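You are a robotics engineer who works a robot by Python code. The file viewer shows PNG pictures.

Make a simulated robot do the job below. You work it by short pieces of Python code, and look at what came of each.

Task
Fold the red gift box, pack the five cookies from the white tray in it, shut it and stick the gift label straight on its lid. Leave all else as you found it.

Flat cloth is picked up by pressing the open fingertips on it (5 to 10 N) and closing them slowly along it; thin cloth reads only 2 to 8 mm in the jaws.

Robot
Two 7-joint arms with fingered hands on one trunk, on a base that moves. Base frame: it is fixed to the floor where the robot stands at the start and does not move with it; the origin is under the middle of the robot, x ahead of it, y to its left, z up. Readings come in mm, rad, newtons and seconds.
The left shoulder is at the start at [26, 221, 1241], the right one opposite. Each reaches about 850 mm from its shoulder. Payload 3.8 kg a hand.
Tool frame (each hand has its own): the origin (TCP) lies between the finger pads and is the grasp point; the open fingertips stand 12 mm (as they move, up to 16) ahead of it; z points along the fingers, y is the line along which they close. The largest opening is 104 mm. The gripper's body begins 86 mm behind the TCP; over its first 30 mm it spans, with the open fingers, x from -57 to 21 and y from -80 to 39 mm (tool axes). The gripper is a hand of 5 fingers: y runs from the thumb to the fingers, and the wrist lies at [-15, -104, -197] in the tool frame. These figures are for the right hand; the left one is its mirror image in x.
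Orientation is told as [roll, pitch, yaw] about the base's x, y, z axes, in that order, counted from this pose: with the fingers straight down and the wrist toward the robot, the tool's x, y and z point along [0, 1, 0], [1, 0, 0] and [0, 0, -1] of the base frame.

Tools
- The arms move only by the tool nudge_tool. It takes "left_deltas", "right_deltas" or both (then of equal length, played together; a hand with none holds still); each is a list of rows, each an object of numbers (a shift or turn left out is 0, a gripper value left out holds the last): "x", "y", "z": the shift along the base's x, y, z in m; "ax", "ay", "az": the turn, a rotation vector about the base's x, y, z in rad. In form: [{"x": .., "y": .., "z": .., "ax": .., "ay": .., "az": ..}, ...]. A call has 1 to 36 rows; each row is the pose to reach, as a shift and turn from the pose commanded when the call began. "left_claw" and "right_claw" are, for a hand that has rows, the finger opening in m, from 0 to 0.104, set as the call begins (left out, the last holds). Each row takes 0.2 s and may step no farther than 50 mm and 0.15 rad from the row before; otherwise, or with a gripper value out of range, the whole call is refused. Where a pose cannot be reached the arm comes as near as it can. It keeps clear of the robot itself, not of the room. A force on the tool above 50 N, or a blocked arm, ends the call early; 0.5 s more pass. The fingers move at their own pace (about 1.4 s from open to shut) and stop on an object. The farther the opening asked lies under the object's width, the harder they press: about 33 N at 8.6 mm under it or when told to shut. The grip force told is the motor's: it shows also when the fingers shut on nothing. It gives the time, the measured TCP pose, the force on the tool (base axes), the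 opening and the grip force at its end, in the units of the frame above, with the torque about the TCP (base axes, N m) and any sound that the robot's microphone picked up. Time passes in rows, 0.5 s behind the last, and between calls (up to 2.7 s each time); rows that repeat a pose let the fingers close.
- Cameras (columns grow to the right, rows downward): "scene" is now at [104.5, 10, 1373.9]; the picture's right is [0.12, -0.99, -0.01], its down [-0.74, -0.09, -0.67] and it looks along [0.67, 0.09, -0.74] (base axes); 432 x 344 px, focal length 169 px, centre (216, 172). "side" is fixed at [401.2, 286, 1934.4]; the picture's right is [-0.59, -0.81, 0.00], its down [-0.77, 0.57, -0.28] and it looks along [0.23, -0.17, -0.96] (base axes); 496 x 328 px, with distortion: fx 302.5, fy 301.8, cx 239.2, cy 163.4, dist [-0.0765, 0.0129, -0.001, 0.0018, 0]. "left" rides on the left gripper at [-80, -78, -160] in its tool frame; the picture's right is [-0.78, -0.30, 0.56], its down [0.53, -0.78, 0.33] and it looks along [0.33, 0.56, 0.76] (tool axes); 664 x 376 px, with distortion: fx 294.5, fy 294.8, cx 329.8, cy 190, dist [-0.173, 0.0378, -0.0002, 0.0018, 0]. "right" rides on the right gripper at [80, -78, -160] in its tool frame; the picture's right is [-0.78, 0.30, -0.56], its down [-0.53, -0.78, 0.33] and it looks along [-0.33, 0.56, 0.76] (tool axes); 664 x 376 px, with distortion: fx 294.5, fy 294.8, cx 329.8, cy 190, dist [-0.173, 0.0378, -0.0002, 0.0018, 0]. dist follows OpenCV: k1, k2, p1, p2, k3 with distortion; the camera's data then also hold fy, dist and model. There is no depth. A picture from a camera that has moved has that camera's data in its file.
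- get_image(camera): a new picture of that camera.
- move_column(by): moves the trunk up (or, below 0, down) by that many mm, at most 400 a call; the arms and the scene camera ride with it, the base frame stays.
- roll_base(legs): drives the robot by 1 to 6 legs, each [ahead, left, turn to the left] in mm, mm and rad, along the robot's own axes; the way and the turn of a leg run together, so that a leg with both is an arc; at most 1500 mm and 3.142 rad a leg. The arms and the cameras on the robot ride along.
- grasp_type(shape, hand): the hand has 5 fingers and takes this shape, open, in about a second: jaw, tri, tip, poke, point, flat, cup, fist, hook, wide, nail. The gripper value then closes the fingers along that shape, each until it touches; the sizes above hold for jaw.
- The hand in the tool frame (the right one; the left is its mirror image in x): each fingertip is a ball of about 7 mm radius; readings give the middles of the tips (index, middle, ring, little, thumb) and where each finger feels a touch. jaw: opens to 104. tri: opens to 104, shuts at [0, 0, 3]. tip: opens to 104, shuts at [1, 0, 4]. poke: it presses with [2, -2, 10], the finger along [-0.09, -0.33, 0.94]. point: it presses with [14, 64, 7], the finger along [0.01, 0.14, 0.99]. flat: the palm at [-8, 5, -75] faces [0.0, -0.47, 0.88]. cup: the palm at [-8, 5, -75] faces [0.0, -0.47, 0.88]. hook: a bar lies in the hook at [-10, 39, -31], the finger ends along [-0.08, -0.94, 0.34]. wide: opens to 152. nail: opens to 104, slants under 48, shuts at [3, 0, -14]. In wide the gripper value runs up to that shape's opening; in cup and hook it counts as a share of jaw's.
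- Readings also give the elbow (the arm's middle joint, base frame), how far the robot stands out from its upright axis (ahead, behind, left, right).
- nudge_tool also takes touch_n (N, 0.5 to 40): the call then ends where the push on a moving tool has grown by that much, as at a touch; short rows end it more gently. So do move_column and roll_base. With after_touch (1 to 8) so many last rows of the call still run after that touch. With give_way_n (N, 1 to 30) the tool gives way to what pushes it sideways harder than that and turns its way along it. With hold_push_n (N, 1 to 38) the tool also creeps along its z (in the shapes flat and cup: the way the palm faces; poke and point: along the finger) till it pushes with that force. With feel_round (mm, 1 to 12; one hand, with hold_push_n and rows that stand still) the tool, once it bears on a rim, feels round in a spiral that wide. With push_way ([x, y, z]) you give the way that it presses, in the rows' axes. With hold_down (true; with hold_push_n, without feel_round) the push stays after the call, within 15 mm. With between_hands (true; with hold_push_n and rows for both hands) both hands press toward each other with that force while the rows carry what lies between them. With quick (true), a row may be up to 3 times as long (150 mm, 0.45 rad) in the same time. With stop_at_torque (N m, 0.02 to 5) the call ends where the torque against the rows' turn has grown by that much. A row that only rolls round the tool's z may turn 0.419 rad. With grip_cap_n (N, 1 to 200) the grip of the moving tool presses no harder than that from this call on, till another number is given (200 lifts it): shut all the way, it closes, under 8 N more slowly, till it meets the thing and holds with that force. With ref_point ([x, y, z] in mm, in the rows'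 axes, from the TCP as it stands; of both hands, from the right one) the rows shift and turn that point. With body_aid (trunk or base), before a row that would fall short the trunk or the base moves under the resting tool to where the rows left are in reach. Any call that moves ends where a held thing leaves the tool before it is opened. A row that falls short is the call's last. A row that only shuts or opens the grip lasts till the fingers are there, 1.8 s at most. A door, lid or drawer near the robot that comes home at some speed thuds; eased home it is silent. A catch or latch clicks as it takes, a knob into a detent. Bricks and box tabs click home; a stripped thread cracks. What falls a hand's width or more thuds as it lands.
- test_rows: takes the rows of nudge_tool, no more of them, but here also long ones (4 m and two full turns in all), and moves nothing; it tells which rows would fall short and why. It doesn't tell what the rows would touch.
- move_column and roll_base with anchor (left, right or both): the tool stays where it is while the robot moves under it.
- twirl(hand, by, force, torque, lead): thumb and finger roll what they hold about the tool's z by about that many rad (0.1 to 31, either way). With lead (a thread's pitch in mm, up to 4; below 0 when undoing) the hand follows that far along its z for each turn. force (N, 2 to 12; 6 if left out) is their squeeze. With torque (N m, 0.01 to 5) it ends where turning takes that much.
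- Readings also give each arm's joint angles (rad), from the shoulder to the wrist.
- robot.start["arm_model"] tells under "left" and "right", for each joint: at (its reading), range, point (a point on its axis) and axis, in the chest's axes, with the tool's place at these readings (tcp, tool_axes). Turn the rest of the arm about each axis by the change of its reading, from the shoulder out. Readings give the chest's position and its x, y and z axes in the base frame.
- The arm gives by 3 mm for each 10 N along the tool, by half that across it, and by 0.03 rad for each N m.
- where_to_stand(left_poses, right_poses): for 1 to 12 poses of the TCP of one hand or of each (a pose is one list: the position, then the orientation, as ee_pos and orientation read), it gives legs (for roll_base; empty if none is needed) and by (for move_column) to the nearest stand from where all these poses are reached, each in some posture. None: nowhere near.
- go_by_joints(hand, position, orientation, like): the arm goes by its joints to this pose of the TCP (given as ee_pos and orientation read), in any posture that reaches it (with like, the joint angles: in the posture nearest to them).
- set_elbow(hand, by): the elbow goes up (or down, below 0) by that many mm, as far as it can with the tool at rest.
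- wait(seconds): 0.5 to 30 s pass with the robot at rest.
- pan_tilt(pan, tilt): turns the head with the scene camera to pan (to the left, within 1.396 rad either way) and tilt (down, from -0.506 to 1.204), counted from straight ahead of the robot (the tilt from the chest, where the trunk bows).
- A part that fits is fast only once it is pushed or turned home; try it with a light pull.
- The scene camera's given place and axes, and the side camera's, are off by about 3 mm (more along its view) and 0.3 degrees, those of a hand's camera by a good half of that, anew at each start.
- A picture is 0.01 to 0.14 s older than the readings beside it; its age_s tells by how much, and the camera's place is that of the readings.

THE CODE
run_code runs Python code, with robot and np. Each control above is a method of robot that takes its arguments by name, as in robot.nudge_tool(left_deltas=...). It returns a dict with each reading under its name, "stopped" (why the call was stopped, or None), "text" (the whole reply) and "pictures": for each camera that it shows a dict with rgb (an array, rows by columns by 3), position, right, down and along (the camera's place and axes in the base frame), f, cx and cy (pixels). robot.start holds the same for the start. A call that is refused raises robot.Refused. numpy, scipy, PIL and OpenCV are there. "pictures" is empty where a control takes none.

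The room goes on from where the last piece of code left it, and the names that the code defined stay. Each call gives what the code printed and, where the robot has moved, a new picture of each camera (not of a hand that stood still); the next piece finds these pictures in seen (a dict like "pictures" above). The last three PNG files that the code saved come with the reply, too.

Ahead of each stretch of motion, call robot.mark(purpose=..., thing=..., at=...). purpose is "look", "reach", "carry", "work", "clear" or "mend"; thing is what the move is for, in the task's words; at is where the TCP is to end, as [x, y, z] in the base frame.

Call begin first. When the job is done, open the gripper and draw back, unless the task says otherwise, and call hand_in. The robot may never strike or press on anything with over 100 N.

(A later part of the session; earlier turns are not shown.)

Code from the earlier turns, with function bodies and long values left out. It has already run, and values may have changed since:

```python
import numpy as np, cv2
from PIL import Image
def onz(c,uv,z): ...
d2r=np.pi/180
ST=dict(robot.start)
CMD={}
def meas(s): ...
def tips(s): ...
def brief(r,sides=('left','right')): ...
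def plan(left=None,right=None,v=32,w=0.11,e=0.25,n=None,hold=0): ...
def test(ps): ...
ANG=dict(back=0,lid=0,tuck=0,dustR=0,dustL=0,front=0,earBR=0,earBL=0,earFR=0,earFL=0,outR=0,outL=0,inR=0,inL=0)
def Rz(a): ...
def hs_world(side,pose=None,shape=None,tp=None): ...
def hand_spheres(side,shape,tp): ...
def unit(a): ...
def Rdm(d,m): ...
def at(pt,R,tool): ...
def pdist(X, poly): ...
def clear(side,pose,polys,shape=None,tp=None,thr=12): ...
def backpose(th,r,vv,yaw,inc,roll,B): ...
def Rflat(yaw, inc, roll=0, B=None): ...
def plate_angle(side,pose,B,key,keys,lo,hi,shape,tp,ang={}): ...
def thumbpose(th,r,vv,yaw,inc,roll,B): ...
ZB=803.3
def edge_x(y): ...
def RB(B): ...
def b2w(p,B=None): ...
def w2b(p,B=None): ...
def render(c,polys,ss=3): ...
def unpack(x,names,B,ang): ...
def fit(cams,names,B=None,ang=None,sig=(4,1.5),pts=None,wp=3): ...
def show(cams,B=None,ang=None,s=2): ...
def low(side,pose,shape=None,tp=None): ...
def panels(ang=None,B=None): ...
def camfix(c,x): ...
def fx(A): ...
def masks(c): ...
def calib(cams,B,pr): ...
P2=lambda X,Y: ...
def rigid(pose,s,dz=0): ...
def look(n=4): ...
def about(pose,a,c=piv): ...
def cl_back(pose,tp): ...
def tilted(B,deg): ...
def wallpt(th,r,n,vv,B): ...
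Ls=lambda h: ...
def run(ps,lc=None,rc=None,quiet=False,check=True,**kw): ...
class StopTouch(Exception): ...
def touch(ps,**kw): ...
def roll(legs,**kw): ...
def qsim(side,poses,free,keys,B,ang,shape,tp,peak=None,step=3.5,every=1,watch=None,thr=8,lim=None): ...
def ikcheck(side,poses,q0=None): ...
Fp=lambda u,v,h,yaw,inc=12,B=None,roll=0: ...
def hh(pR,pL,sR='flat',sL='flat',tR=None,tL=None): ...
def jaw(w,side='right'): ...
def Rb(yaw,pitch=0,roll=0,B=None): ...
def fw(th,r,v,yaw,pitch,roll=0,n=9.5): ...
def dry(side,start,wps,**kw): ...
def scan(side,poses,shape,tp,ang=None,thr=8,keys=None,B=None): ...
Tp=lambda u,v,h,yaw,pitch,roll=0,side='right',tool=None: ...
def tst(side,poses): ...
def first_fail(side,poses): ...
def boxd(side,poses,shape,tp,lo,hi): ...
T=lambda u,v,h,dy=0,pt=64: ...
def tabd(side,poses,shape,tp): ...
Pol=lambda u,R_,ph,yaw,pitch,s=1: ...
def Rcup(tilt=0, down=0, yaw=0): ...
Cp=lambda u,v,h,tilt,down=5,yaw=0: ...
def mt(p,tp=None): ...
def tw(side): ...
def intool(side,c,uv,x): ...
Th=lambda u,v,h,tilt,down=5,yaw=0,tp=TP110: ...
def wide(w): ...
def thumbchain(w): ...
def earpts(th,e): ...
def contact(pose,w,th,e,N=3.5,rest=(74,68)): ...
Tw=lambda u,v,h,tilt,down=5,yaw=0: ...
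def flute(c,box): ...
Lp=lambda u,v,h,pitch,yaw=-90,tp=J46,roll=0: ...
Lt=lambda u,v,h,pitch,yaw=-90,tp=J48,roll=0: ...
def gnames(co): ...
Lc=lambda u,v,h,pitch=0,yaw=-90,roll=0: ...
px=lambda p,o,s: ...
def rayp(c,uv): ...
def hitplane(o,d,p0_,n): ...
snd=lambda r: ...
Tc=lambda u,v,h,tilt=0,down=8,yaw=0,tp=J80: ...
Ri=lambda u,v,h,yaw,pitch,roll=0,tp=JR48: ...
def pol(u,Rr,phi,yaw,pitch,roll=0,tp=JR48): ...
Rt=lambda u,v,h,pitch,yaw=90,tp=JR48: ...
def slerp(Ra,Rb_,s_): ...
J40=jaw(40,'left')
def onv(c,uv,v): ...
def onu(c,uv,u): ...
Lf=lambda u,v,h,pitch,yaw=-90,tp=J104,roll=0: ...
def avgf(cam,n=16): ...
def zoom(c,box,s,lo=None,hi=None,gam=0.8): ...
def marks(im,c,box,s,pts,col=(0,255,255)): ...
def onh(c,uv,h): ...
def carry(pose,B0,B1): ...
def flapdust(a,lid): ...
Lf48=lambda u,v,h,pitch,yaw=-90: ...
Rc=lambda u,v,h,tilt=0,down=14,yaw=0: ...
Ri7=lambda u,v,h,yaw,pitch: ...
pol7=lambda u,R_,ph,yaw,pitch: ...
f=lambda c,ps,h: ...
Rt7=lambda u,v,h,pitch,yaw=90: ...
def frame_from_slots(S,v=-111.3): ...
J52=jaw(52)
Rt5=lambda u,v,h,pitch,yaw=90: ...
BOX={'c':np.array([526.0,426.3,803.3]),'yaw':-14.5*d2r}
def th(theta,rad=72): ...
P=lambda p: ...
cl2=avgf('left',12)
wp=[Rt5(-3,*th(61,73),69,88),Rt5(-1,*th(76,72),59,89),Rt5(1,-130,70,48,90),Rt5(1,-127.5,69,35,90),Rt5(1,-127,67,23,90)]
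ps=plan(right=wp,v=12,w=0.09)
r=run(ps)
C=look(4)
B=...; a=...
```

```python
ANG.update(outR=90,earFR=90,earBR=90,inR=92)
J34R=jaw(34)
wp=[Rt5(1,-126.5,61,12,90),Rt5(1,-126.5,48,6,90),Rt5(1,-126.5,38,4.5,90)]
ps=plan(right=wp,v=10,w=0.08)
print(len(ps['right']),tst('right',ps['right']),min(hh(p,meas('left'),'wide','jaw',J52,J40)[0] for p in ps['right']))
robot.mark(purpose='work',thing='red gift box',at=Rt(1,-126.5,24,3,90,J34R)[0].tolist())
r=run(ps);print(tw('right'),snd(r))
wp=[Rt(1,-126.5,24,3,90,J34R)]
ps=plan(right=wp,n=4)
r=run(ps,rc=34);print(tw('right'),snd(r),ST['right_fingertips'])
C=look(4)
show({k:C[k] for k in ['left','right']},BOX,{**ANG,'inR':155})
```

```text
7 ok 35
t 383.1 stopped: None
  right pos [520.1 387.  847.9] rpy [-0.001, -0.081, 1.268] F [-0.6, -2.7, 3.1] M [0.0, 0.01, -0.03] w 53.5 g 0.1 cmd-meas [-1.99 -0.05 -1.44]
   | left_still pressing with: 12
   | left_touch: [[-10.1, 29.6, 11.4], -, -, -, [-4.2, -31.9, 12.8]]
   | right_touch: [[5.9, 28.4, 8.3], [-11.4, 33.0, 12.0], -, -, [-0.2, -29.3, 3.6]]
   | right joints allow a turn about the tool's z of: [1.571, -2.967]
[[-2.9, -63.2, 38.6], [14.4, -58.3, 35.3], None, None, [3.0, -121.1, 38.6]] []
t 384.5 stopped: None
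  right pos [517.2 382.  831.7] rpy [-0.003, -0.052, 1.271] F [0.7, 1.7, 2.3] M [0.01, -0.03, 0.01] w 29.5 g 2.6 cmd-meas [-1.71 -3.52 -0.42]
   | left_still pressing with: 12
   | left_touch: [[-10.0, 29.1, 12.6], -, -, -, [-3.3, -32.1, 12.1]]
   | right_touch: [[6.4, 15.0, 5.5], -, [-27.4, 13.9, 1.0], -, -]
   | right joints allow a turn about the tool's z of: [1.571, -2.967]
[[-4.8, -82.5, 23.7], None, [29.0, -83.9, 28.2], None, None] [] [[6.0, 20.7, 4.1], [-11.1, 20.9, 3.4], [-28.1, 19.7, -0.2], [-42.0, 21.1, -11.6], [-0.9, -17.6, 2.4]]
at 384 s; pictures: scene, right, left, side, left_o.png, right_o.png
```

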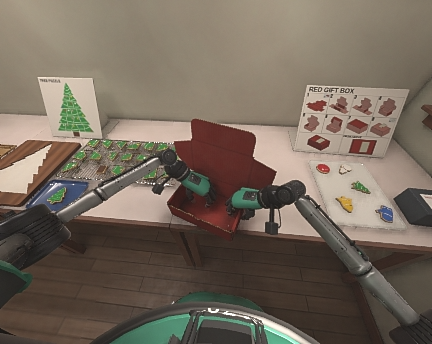

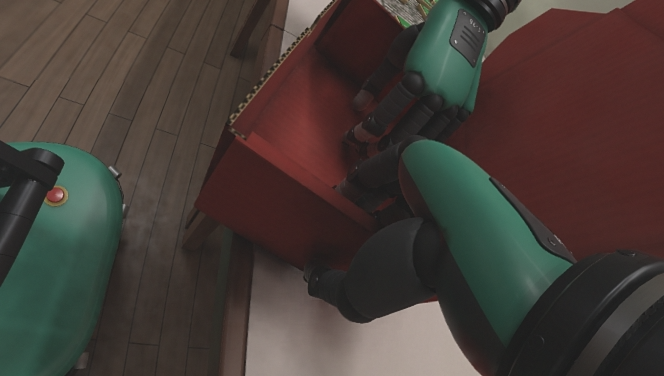

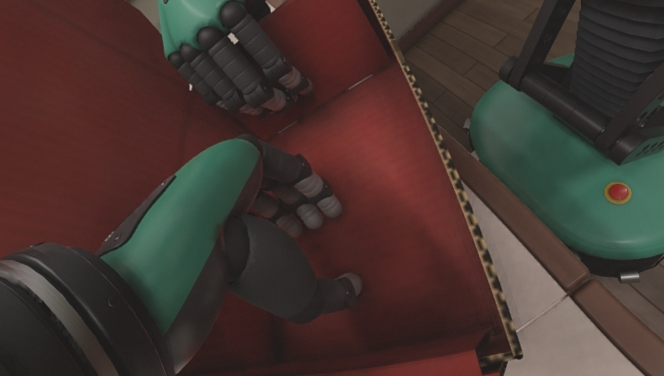

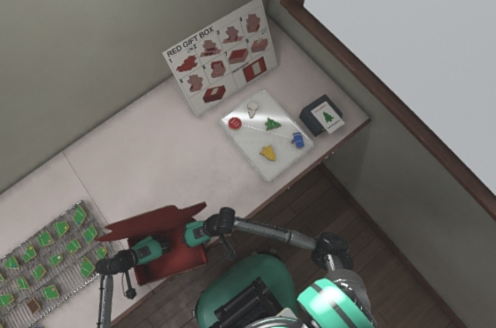

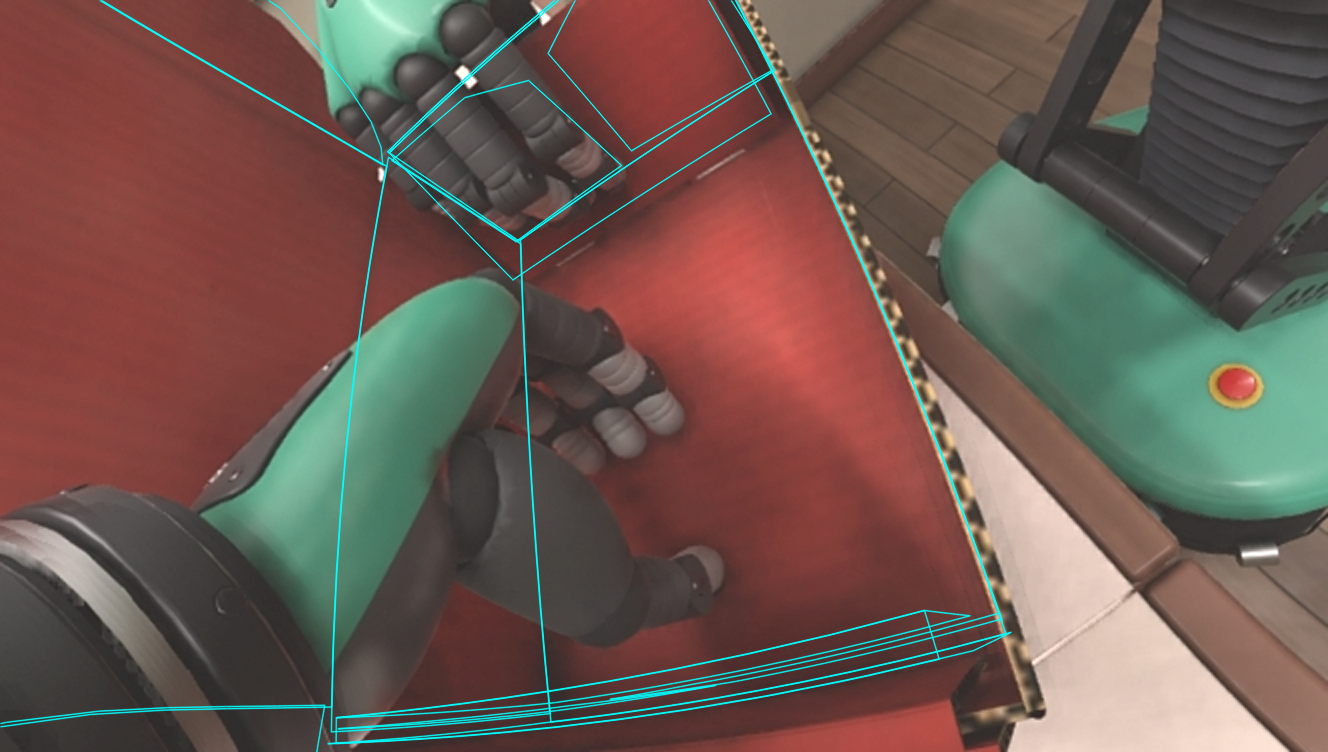

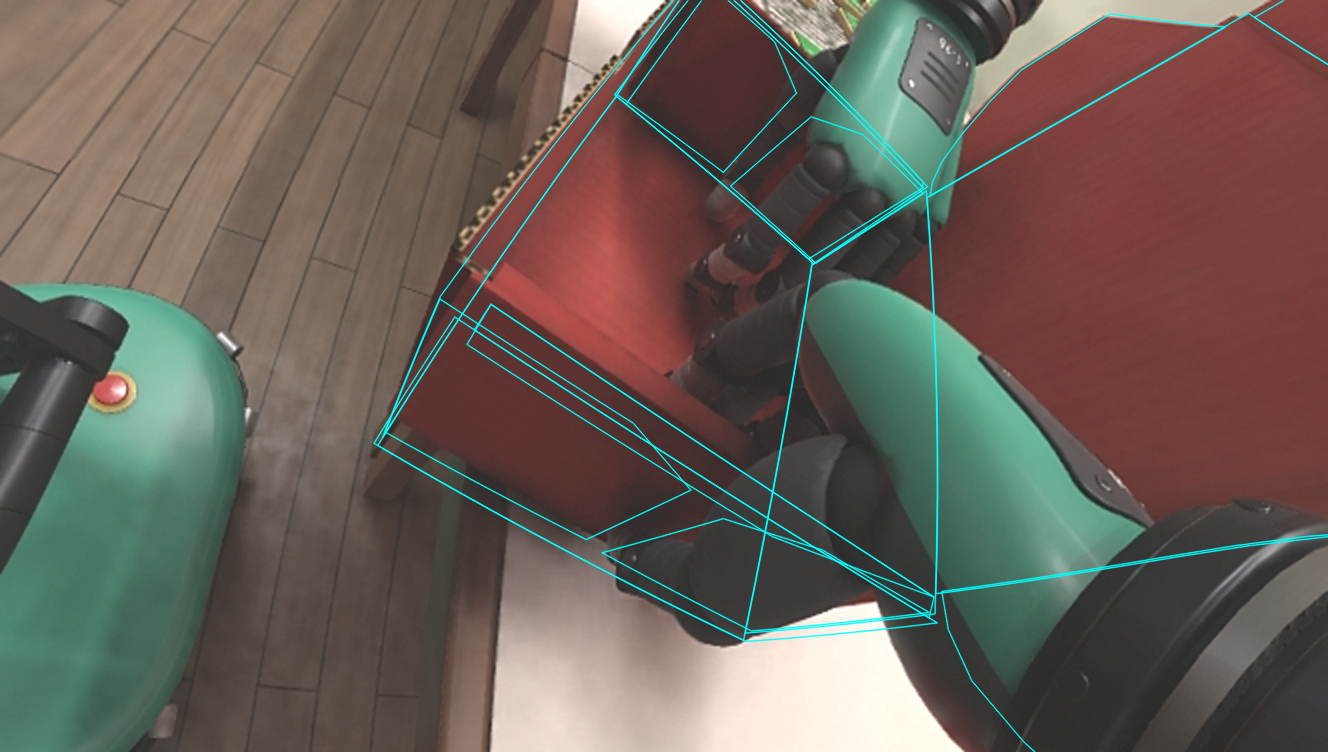

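```python
B,a=fit([C['side'],C['scene'],C['left'],C['right']],['x','y','yaw'],ang={'outR':90,'inR':160},B={'c':BOX['c']+[3,10,0],'yaw':BOX['yaw']})
print(w2b(B['c']))
show(C,B,a)
for s_ in ['left','right']: print(np.round([w2b(meas(s_)[0]+meas(s_)[1]@np.array(t),B) for t in ST[s_+'_fingertips']],1))
cl2=avgf('left',8)
Image.fromarray(zoom(cl2,(170,0,410,150),6,lo=8,hi=110)).save('z1.png')
```

```text
{'x': 548.1, 'y': 486.0, 'yaw': -18.0}
[ 0.31 10.67  0.  ]
[[ 2.8 13.6  9.8]
 [18.1 18.   9.4]
 [34.7 20.1 13. ]
 [49.6 22.2 26.1]
 [-1.1 69.9 10.4]]
[[  -3.5  -87.6   25.4]
 [  13.6  -87.2   26.1]
 [  30.6  -88.4   29.7]
 [  44.4  -87.4   41.2]
 [   3.9 -125.9   25.1]]
at 384 s; pictures: right_o.png, fixed_o.png, z1.png
```

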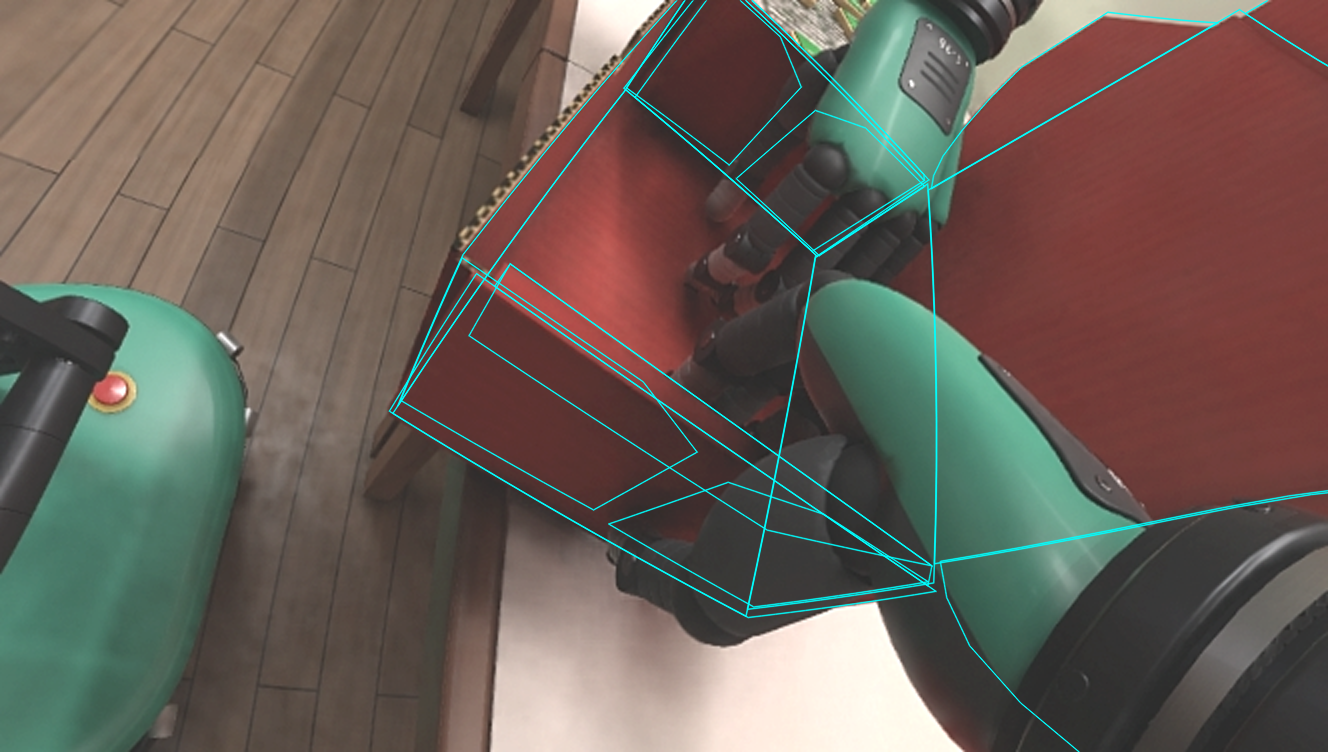

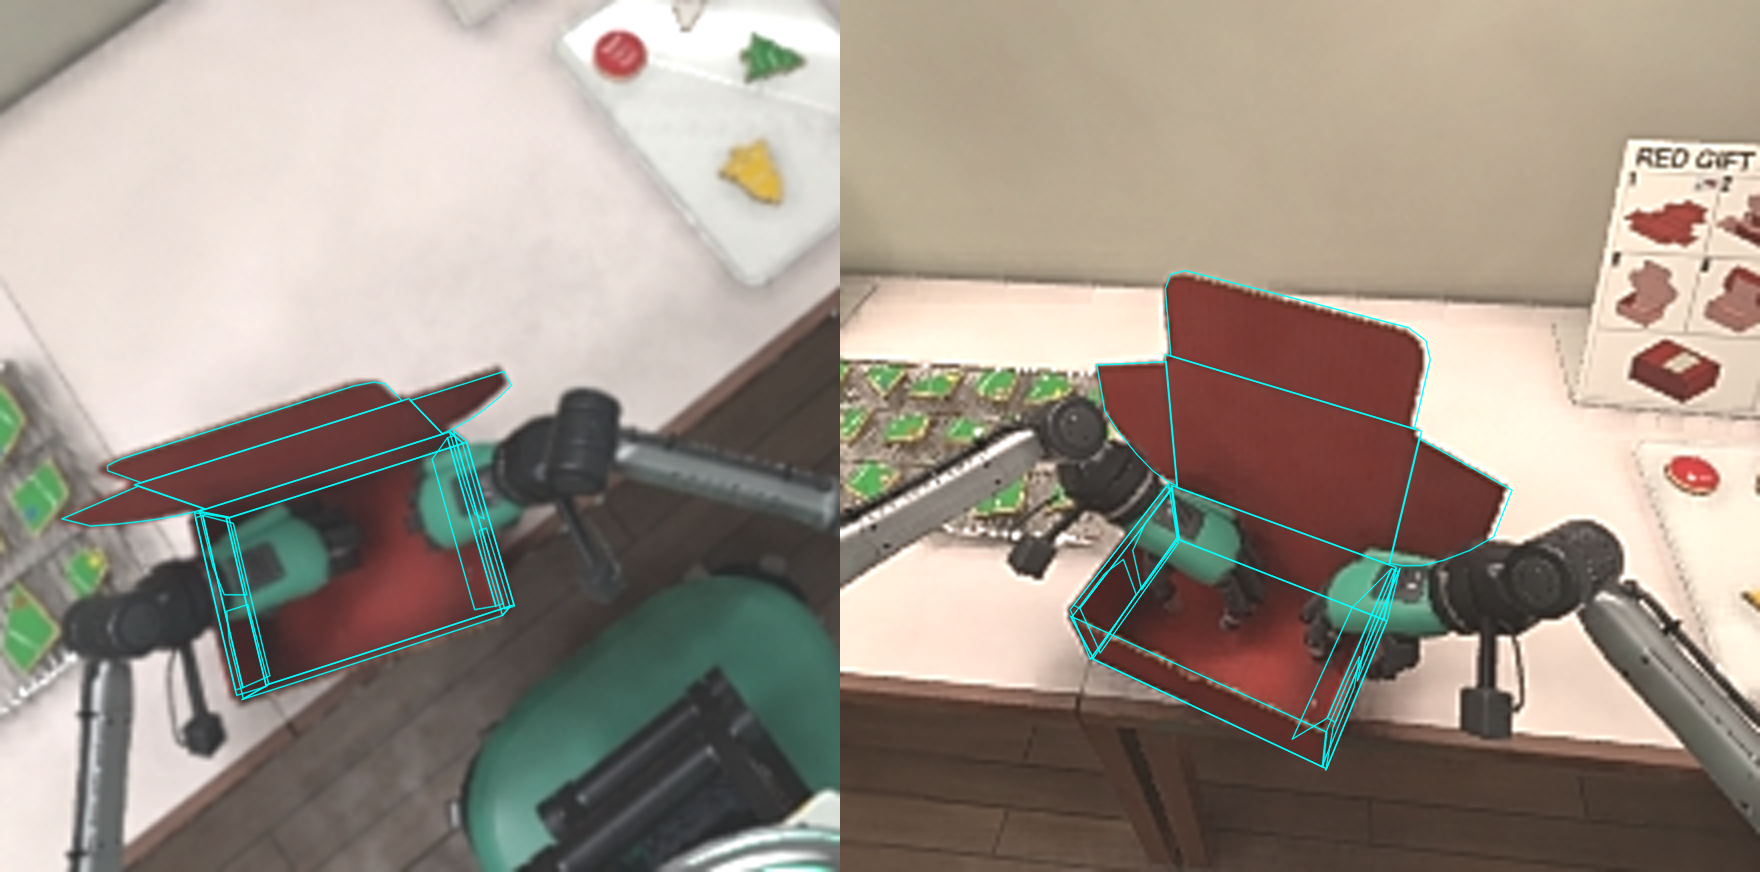

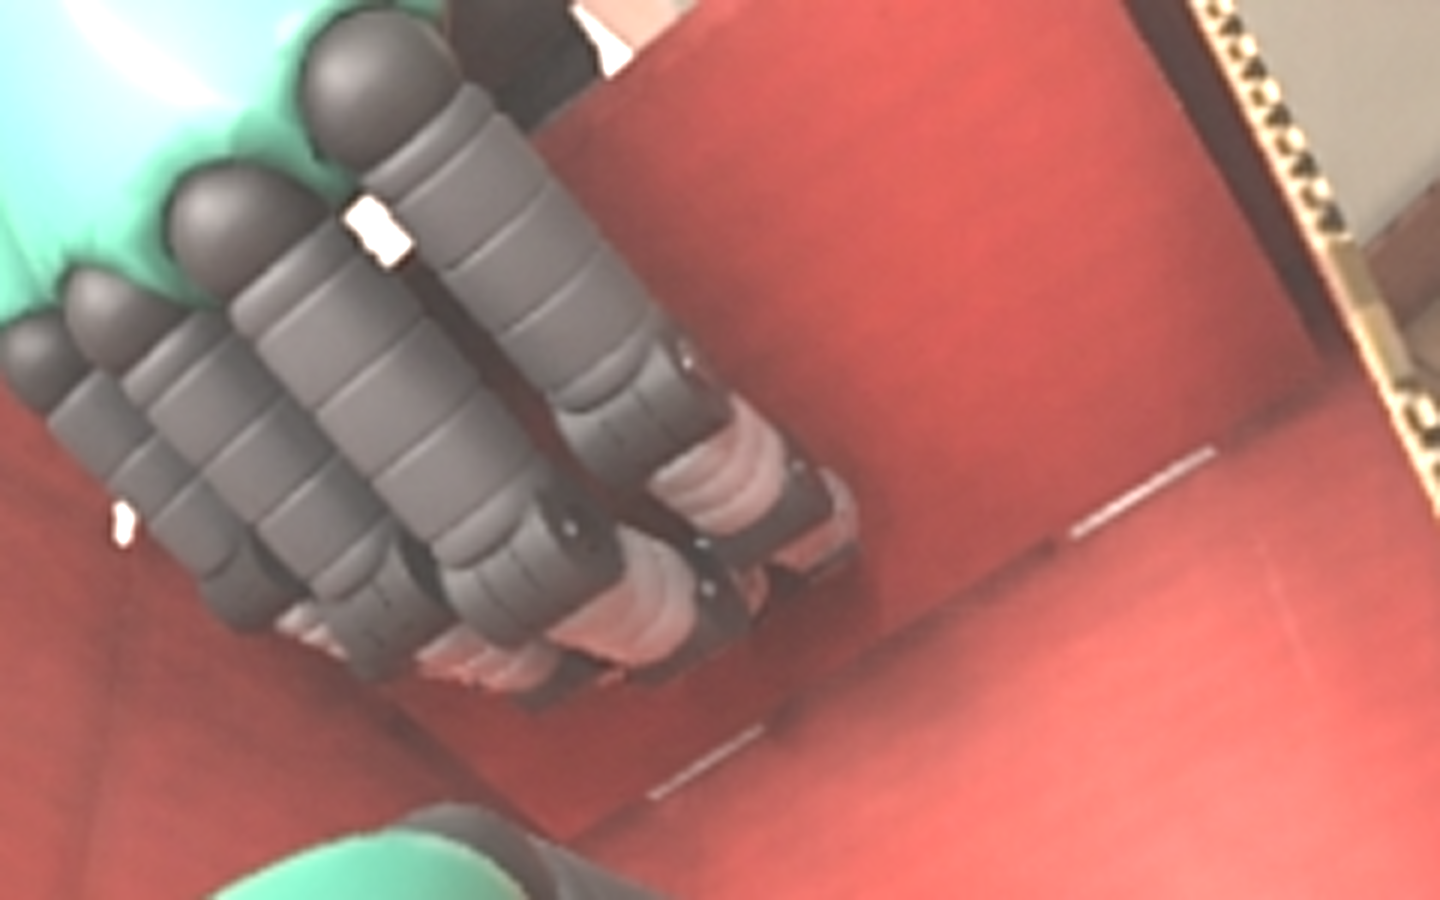

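```python
BOX['c'][:2]=[548.0,485.8];BOX['yaw']=-18.0*d2r
RT=lambda u,v,h,pitch=0,yaw=90:(b2w([u,v,h]),Rb(yaw,pitch))
print(w2b(CMD['right'][0]),w2b(meas('right')[0]))
CMD['right']=CMD['right']
tgt=RT(2,-114.5,27,2.5)
robot.mark(purpose='work',thing='red gift box',at=tgt[0].tolist())
ps=plan(right=[tgt],n=2,e=0,hold=3)
r=run(ps,rc=0,grip_cap_n=200);print(tw('right'),snd(r),ST['right_fingertips'])
cl2=avgf('left',8)
Image.fromarray(zoom(cl2,(170,0,410,150),6,lo=8,hi=110)).save('z1.png')
```

```text
[   2.25 -112.12   27.98] [   2.78 -108.24   28.4 ]
t 385.2 stopped: stopped in row 2 (right hand): the held thing left the tool; the commanded pose is now the measured one
  right pos [516.2 376.6 828.6] rpy [-0.001, -0.046, 1.268] F [-1.1, -6.4, -1.0] M [0.03, -0.01, -0.03] w 20.7 g 32.0 cmd-meas [0. 0. 0.]
   | left_still pressing with: 12
   | left_touch: [[-9.9, 28.8, 12.8], -, -, -, [-4.0, -31.6, 11.9]]
   | right_touch: [[6.4, 7.2, 0.9], [-9.9, 6.7, 0.5], -, -, [0.1, -3.0, -1.5]]
   | right joints allow a turn about the tool's z of: [1.571, -2.967]
   | stopped in row 2 (right hand): the held thing left the tool; the commanded pose is now the measured one
Traceback (most recent call last):
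  File "code249", line 8, in <module>
    r=run(ps,rc=0,grip_cap_n=200);print(tw('right'),snd(r),ST['right_fingertips'])
  File "code55", line 18, in run
    if bad: brief(r,list(ps));raise RuntimeError('stopped') if not('touch_n' in kw) else StopTouch()
                              ^^^^^^^^^^^^^^^^^^^^^^^^^^^^^^^^^^^^^^^^^^^^^^^^^^^^^^^^^^^^^^^^^^^^^^
RuntimeError: stopped
at 385 s; pictures: scene, right, side
```

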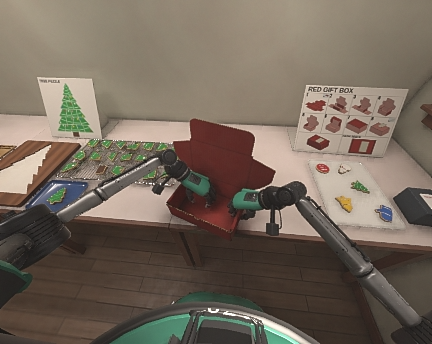

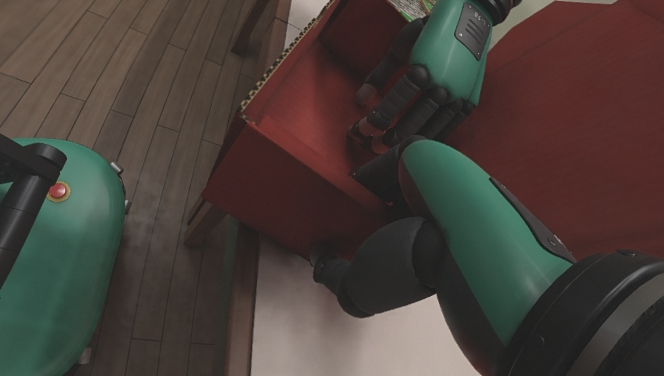

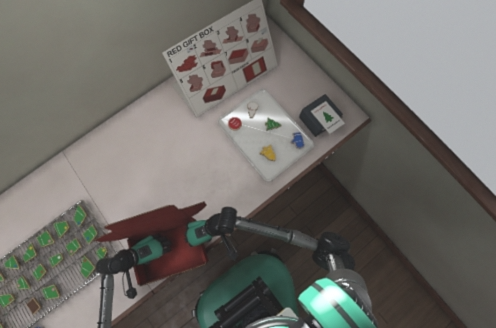

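```python
C=look(6)
B,a=fit([C['side'],C['scene'],C['left'],C['right']],['x','y','yaw'],ang={'outR':90,'inR':180})
print(w2b(B['c']),ST['right_fingertips'])
print([None if t is None else np.round(w2b(meas('right')[0]+meas('right')[1]@np.array(t),B),1).tolist() for t in ST['right_touch']])
show({k:C[k] for k in ['left','right']},B,a)
Image.fromarray(zoom(C['left'],(170,0,410,150),6,lo=8,hi=110)).save('z1.png')
```

```text
{'x': 549.1, 'y': 486.4, 'yaw': -17.3}
[0.84 0.89 0.  ] [[6.0, 10.7, 1.5], [-9.9, 11.5, -0.6], [-27.6, 14.5, -1.1], [-42.4, 18.0, -12.2], [0.8, -6.9, -1.0]]
[[-5.1, -107.4, 24.7], [11.2, -107.9, 25.1], None, None, [1.2, -117.7, 26.7]]
at 385 s; pictures: left_o.png, right_o.png, z1.png
```

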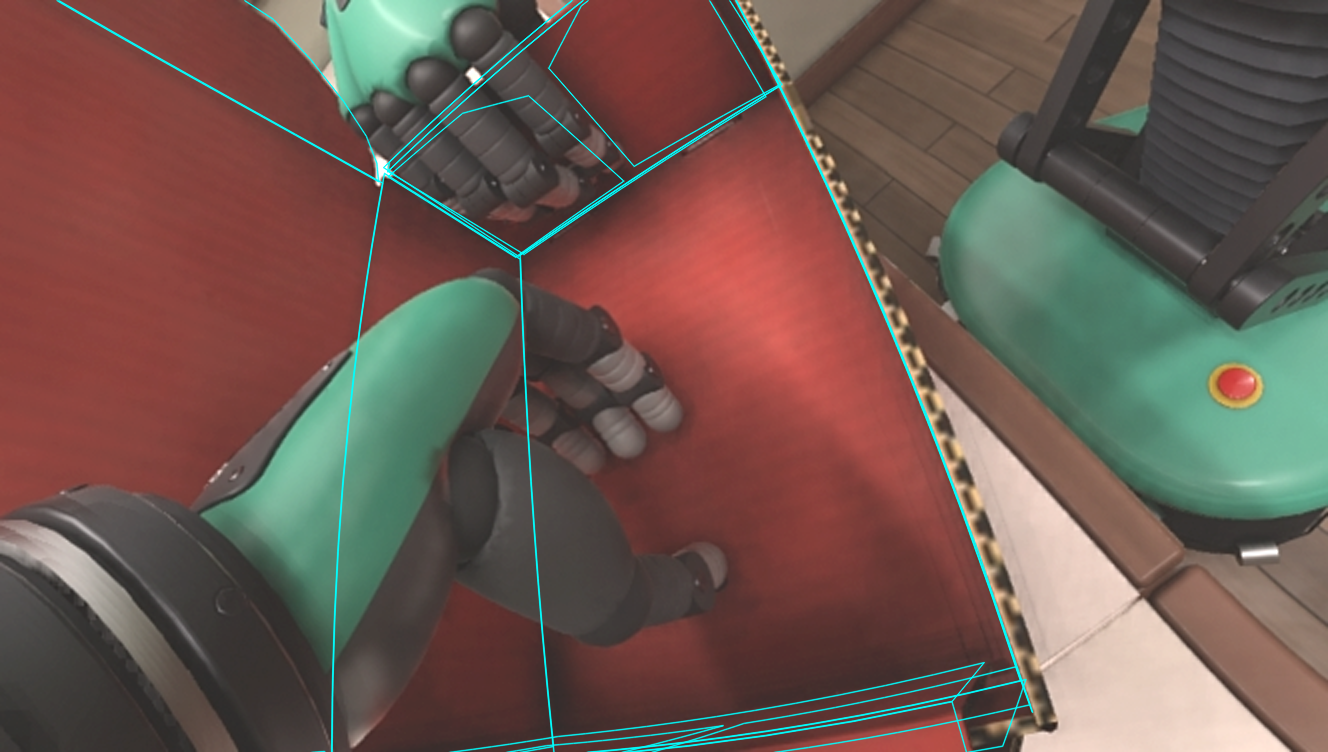

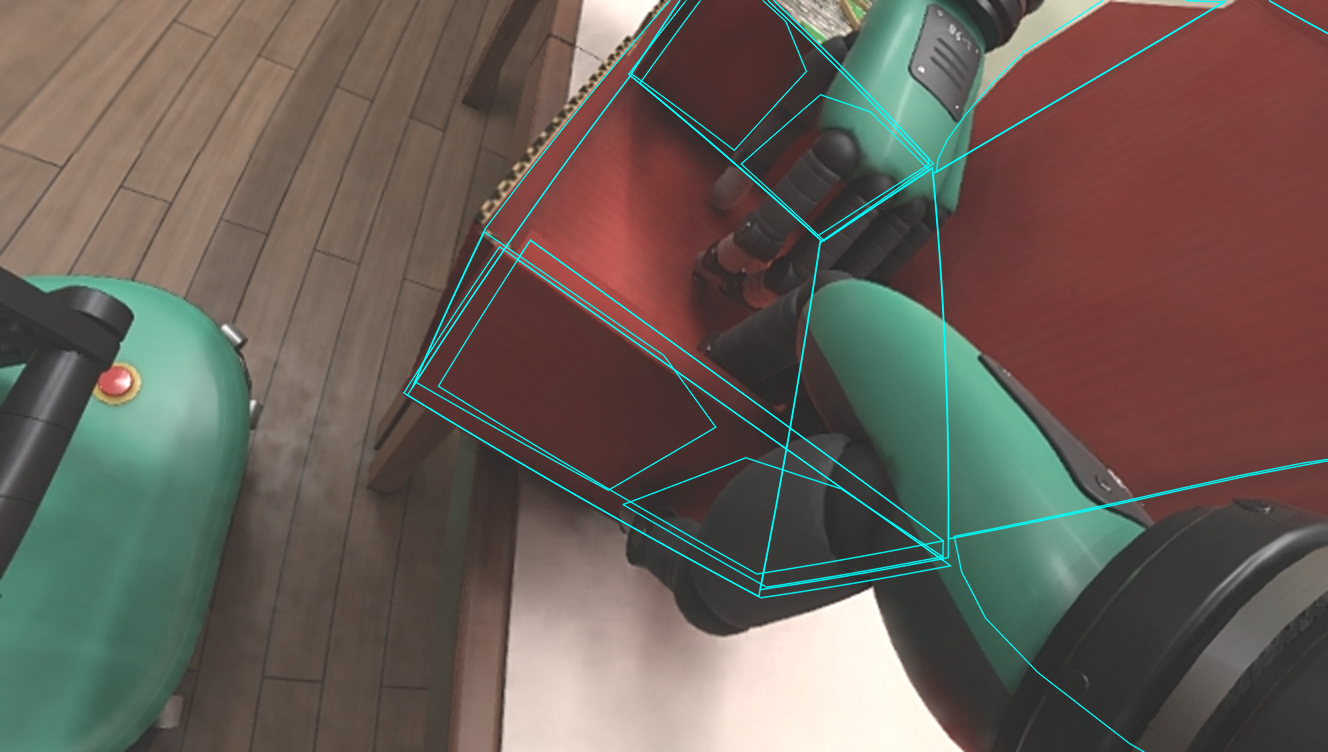

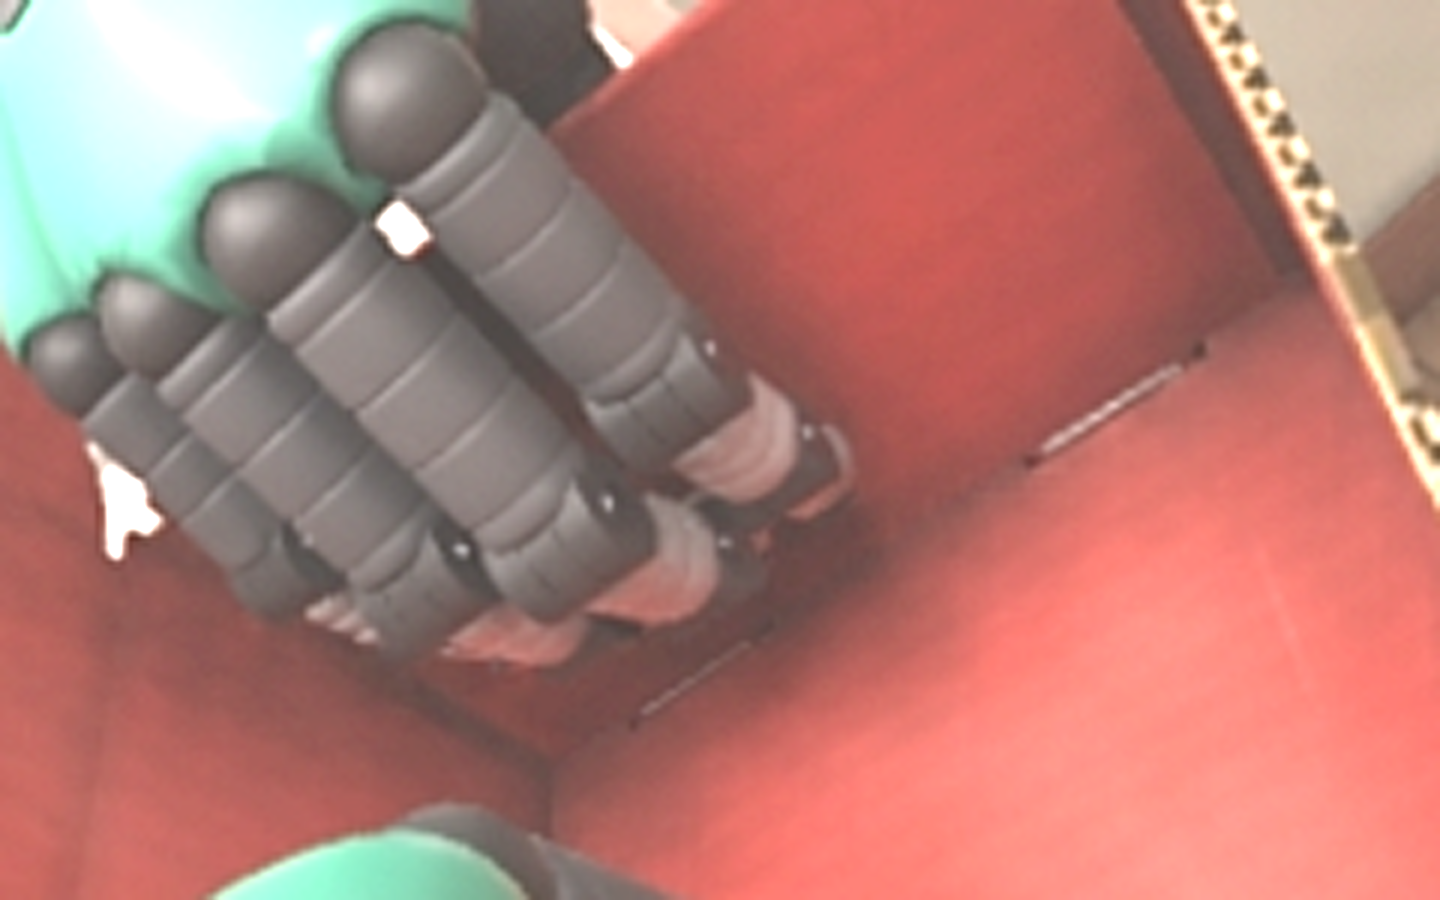

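```python
BOX.update(B);ANG.update(inR=180)
CMD['right']=meas('right')
wp=[RT(3,-114,45,2),RT(4,-114,88,1),RT(5,-121,104,0),RT(6,-132,102,0)]
ps=plan(right=wp,v=22)
ps['right']=[CMD['right']]+ps['right']
robot.mark(purpose='reach',thing='red gift box',at=wp[-1][0].tolist())
r=run(ps,rc=26);print(snd(r),ST['right_fingertips'])
C=look(6)
B,a=fit([C['side'],C['scene'],C['left'],C['right']],['x','y','yaw'])
print(np.round([w2b(meas('right')[0]+meas('right')[1]@np.array(t),B) for t in ST['right_fingertips']],1))
show({k:C[k] for k in ['left','right']},B,a)
Image.fromarray(zoom(C['left'],(170,0,410,150),6,lo=8,hi=110)).save('z1.png')
```

```text
t 389.4 stopped: None
  right pos [516.4 362.4 907.9] rpy [-0.002, -0.007, 1.27] F [0.5, 0.3, 0.0] M [-0.04, 0.0, 0.0] w 27.6 g 0.1 cmd-meas [-0.94 -3.81 -2.6 ]
   | left_still pressing with: 12
   | left_touch: [[-10.7, 27.7, 12.0], -, -, -, [-4.2, -29.8, 11.6]]
   | right joints allow a turn about the tool's z of: [2.094, -2.967]
[] [[6.0, 20.2, 3.8], [-11.9, 20.1, 3.5], [-26.6, 19.8, 0.7], [-42.8, 22.5, -11.4], [-0.2, -20.8, 3.1]]
{'x': 549.0, 'y': 486.6, 'yaw': -17.5}
[[   0.2 -108.   100.9]
 [  18.1 -108.   101.3]
 [  32.8 -108.3  104.1]
 [  48.9 -105.6  116.2]
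 [   6.6 -149.   101.4]]
at 389 s; pictures: scene, right, side, left_o.png, right_o.png, z1.png
```

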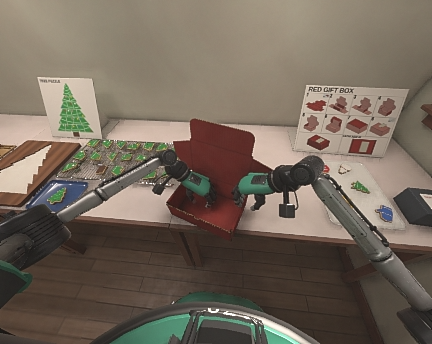

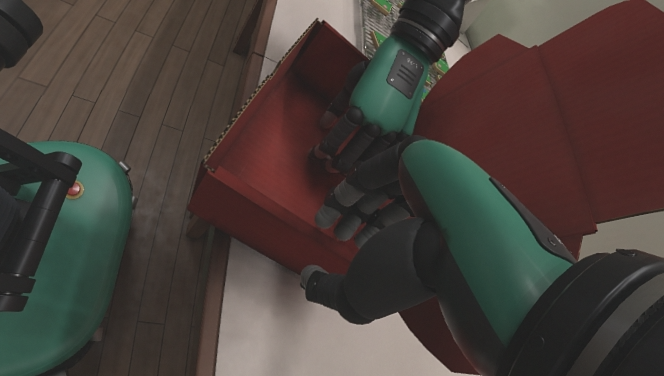

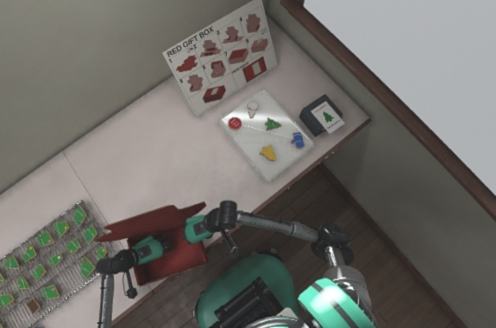

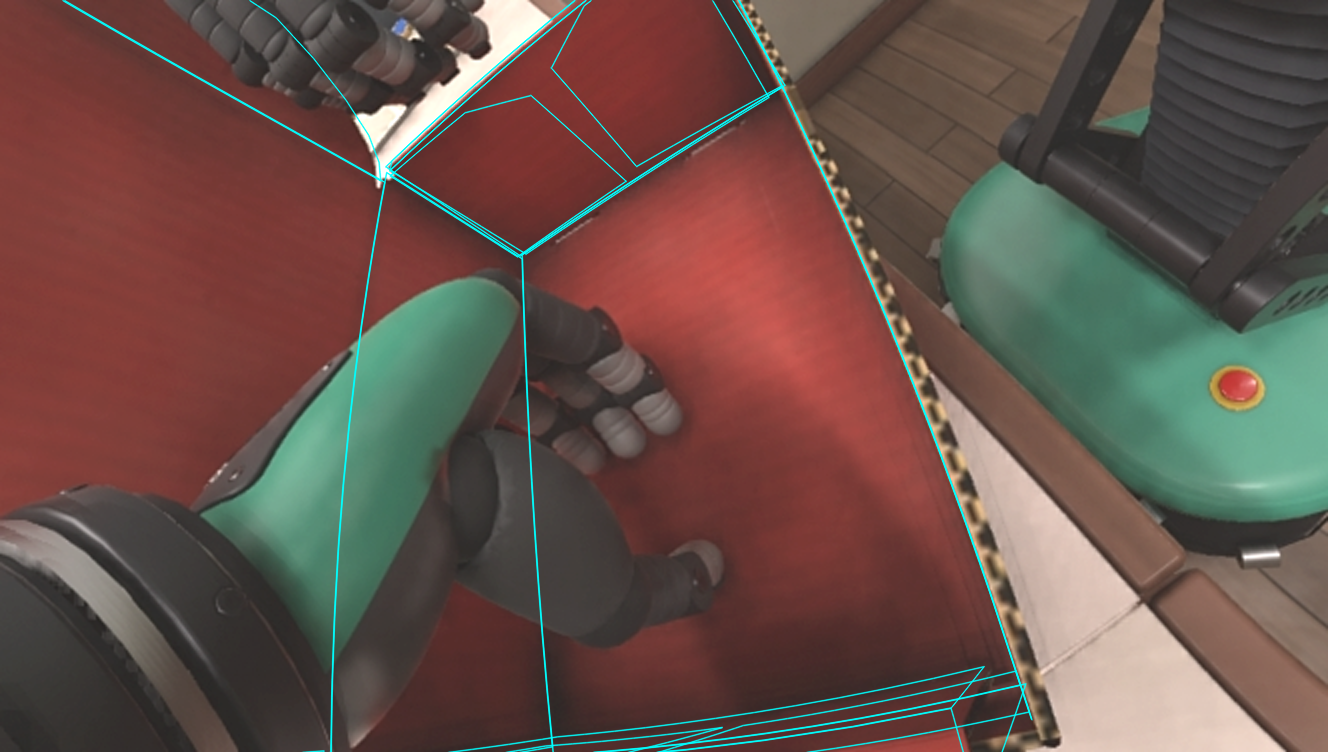

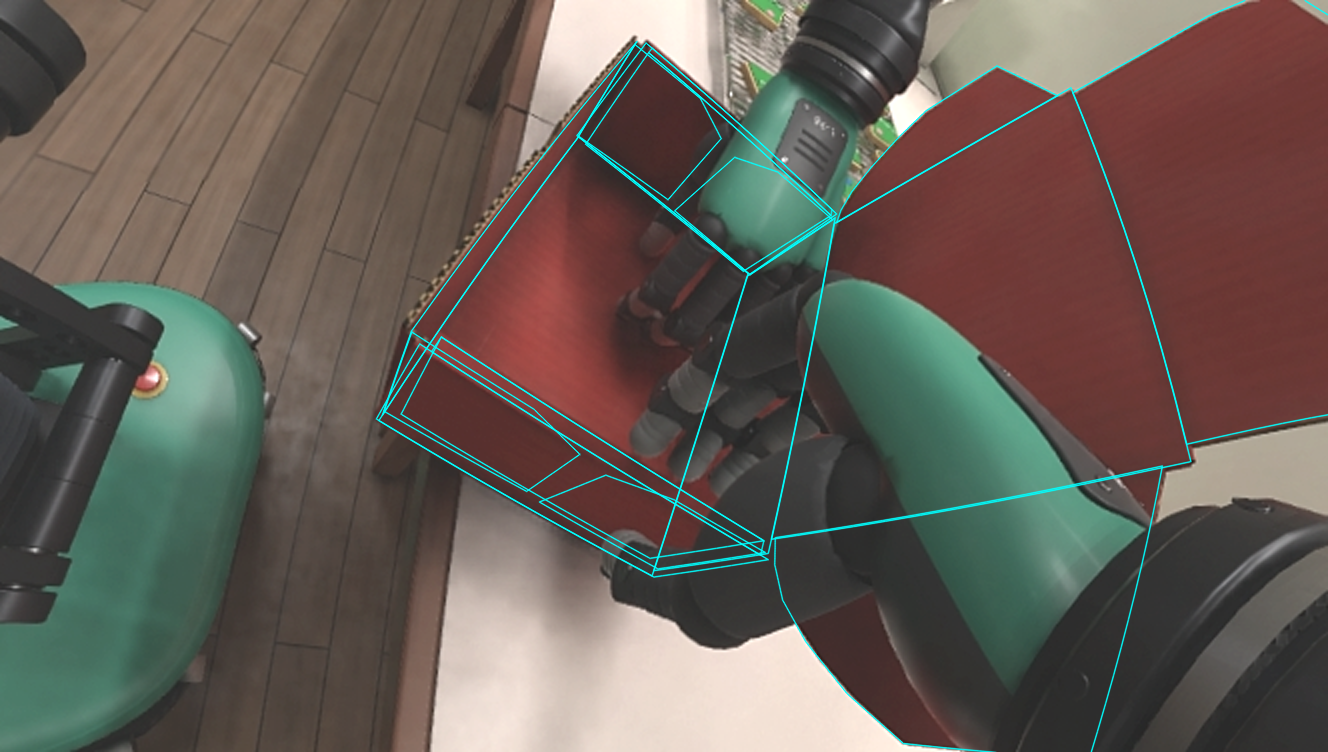

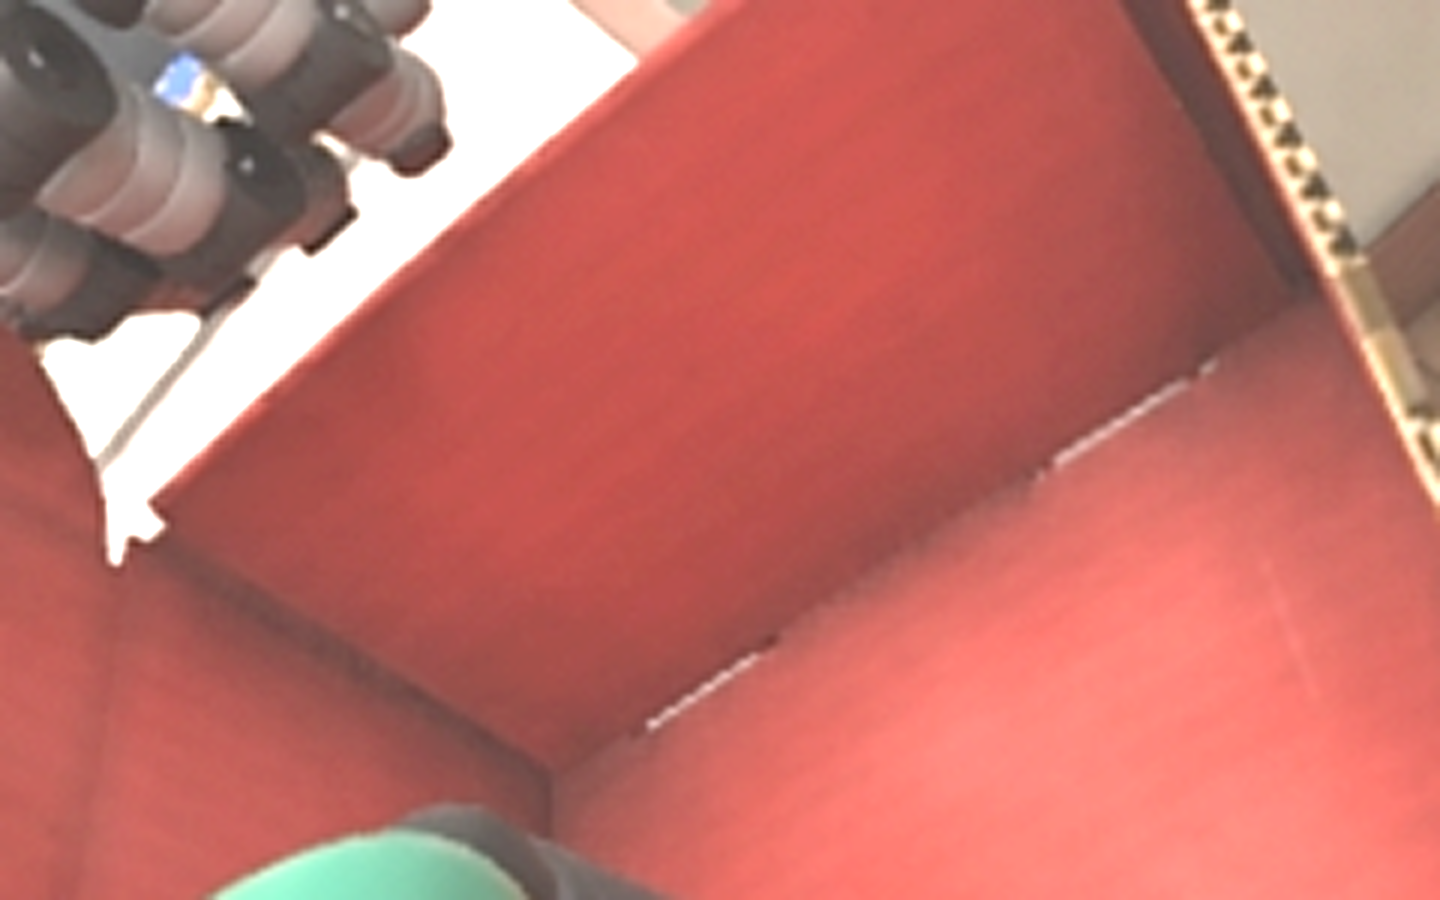

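```python
BOX.update(B)
Image.fromarray(zoom(C['right'],(185,150,375,290),7,lo=5,hi=110)).save('z1.png')
for p in [(155,500),(400,272),(640,62)]:
    print([w2b(onz(C['left'],px(p,(170,0),6),ZB+h)).round(1).tolist() for h in (82,84)])
print(w2b(CMD['right'][0]),w2b(meas('right')[0]))
```

```text
[[[79.4, -120.4, 82.0]], [[75.6, -115.5, 84.0]]]
[[[24.4, -121.5, 82.0]], [[21.9, -116.5, 84.0]]]
[[[-19.8, -123.1, 82.0]], [[-21.3, -118.0, 84.0]]]
[   6.5  -132.12  102.  ] [   6.25 -128.21  104.6 ]
at 389 s; pictures: z1.png
```

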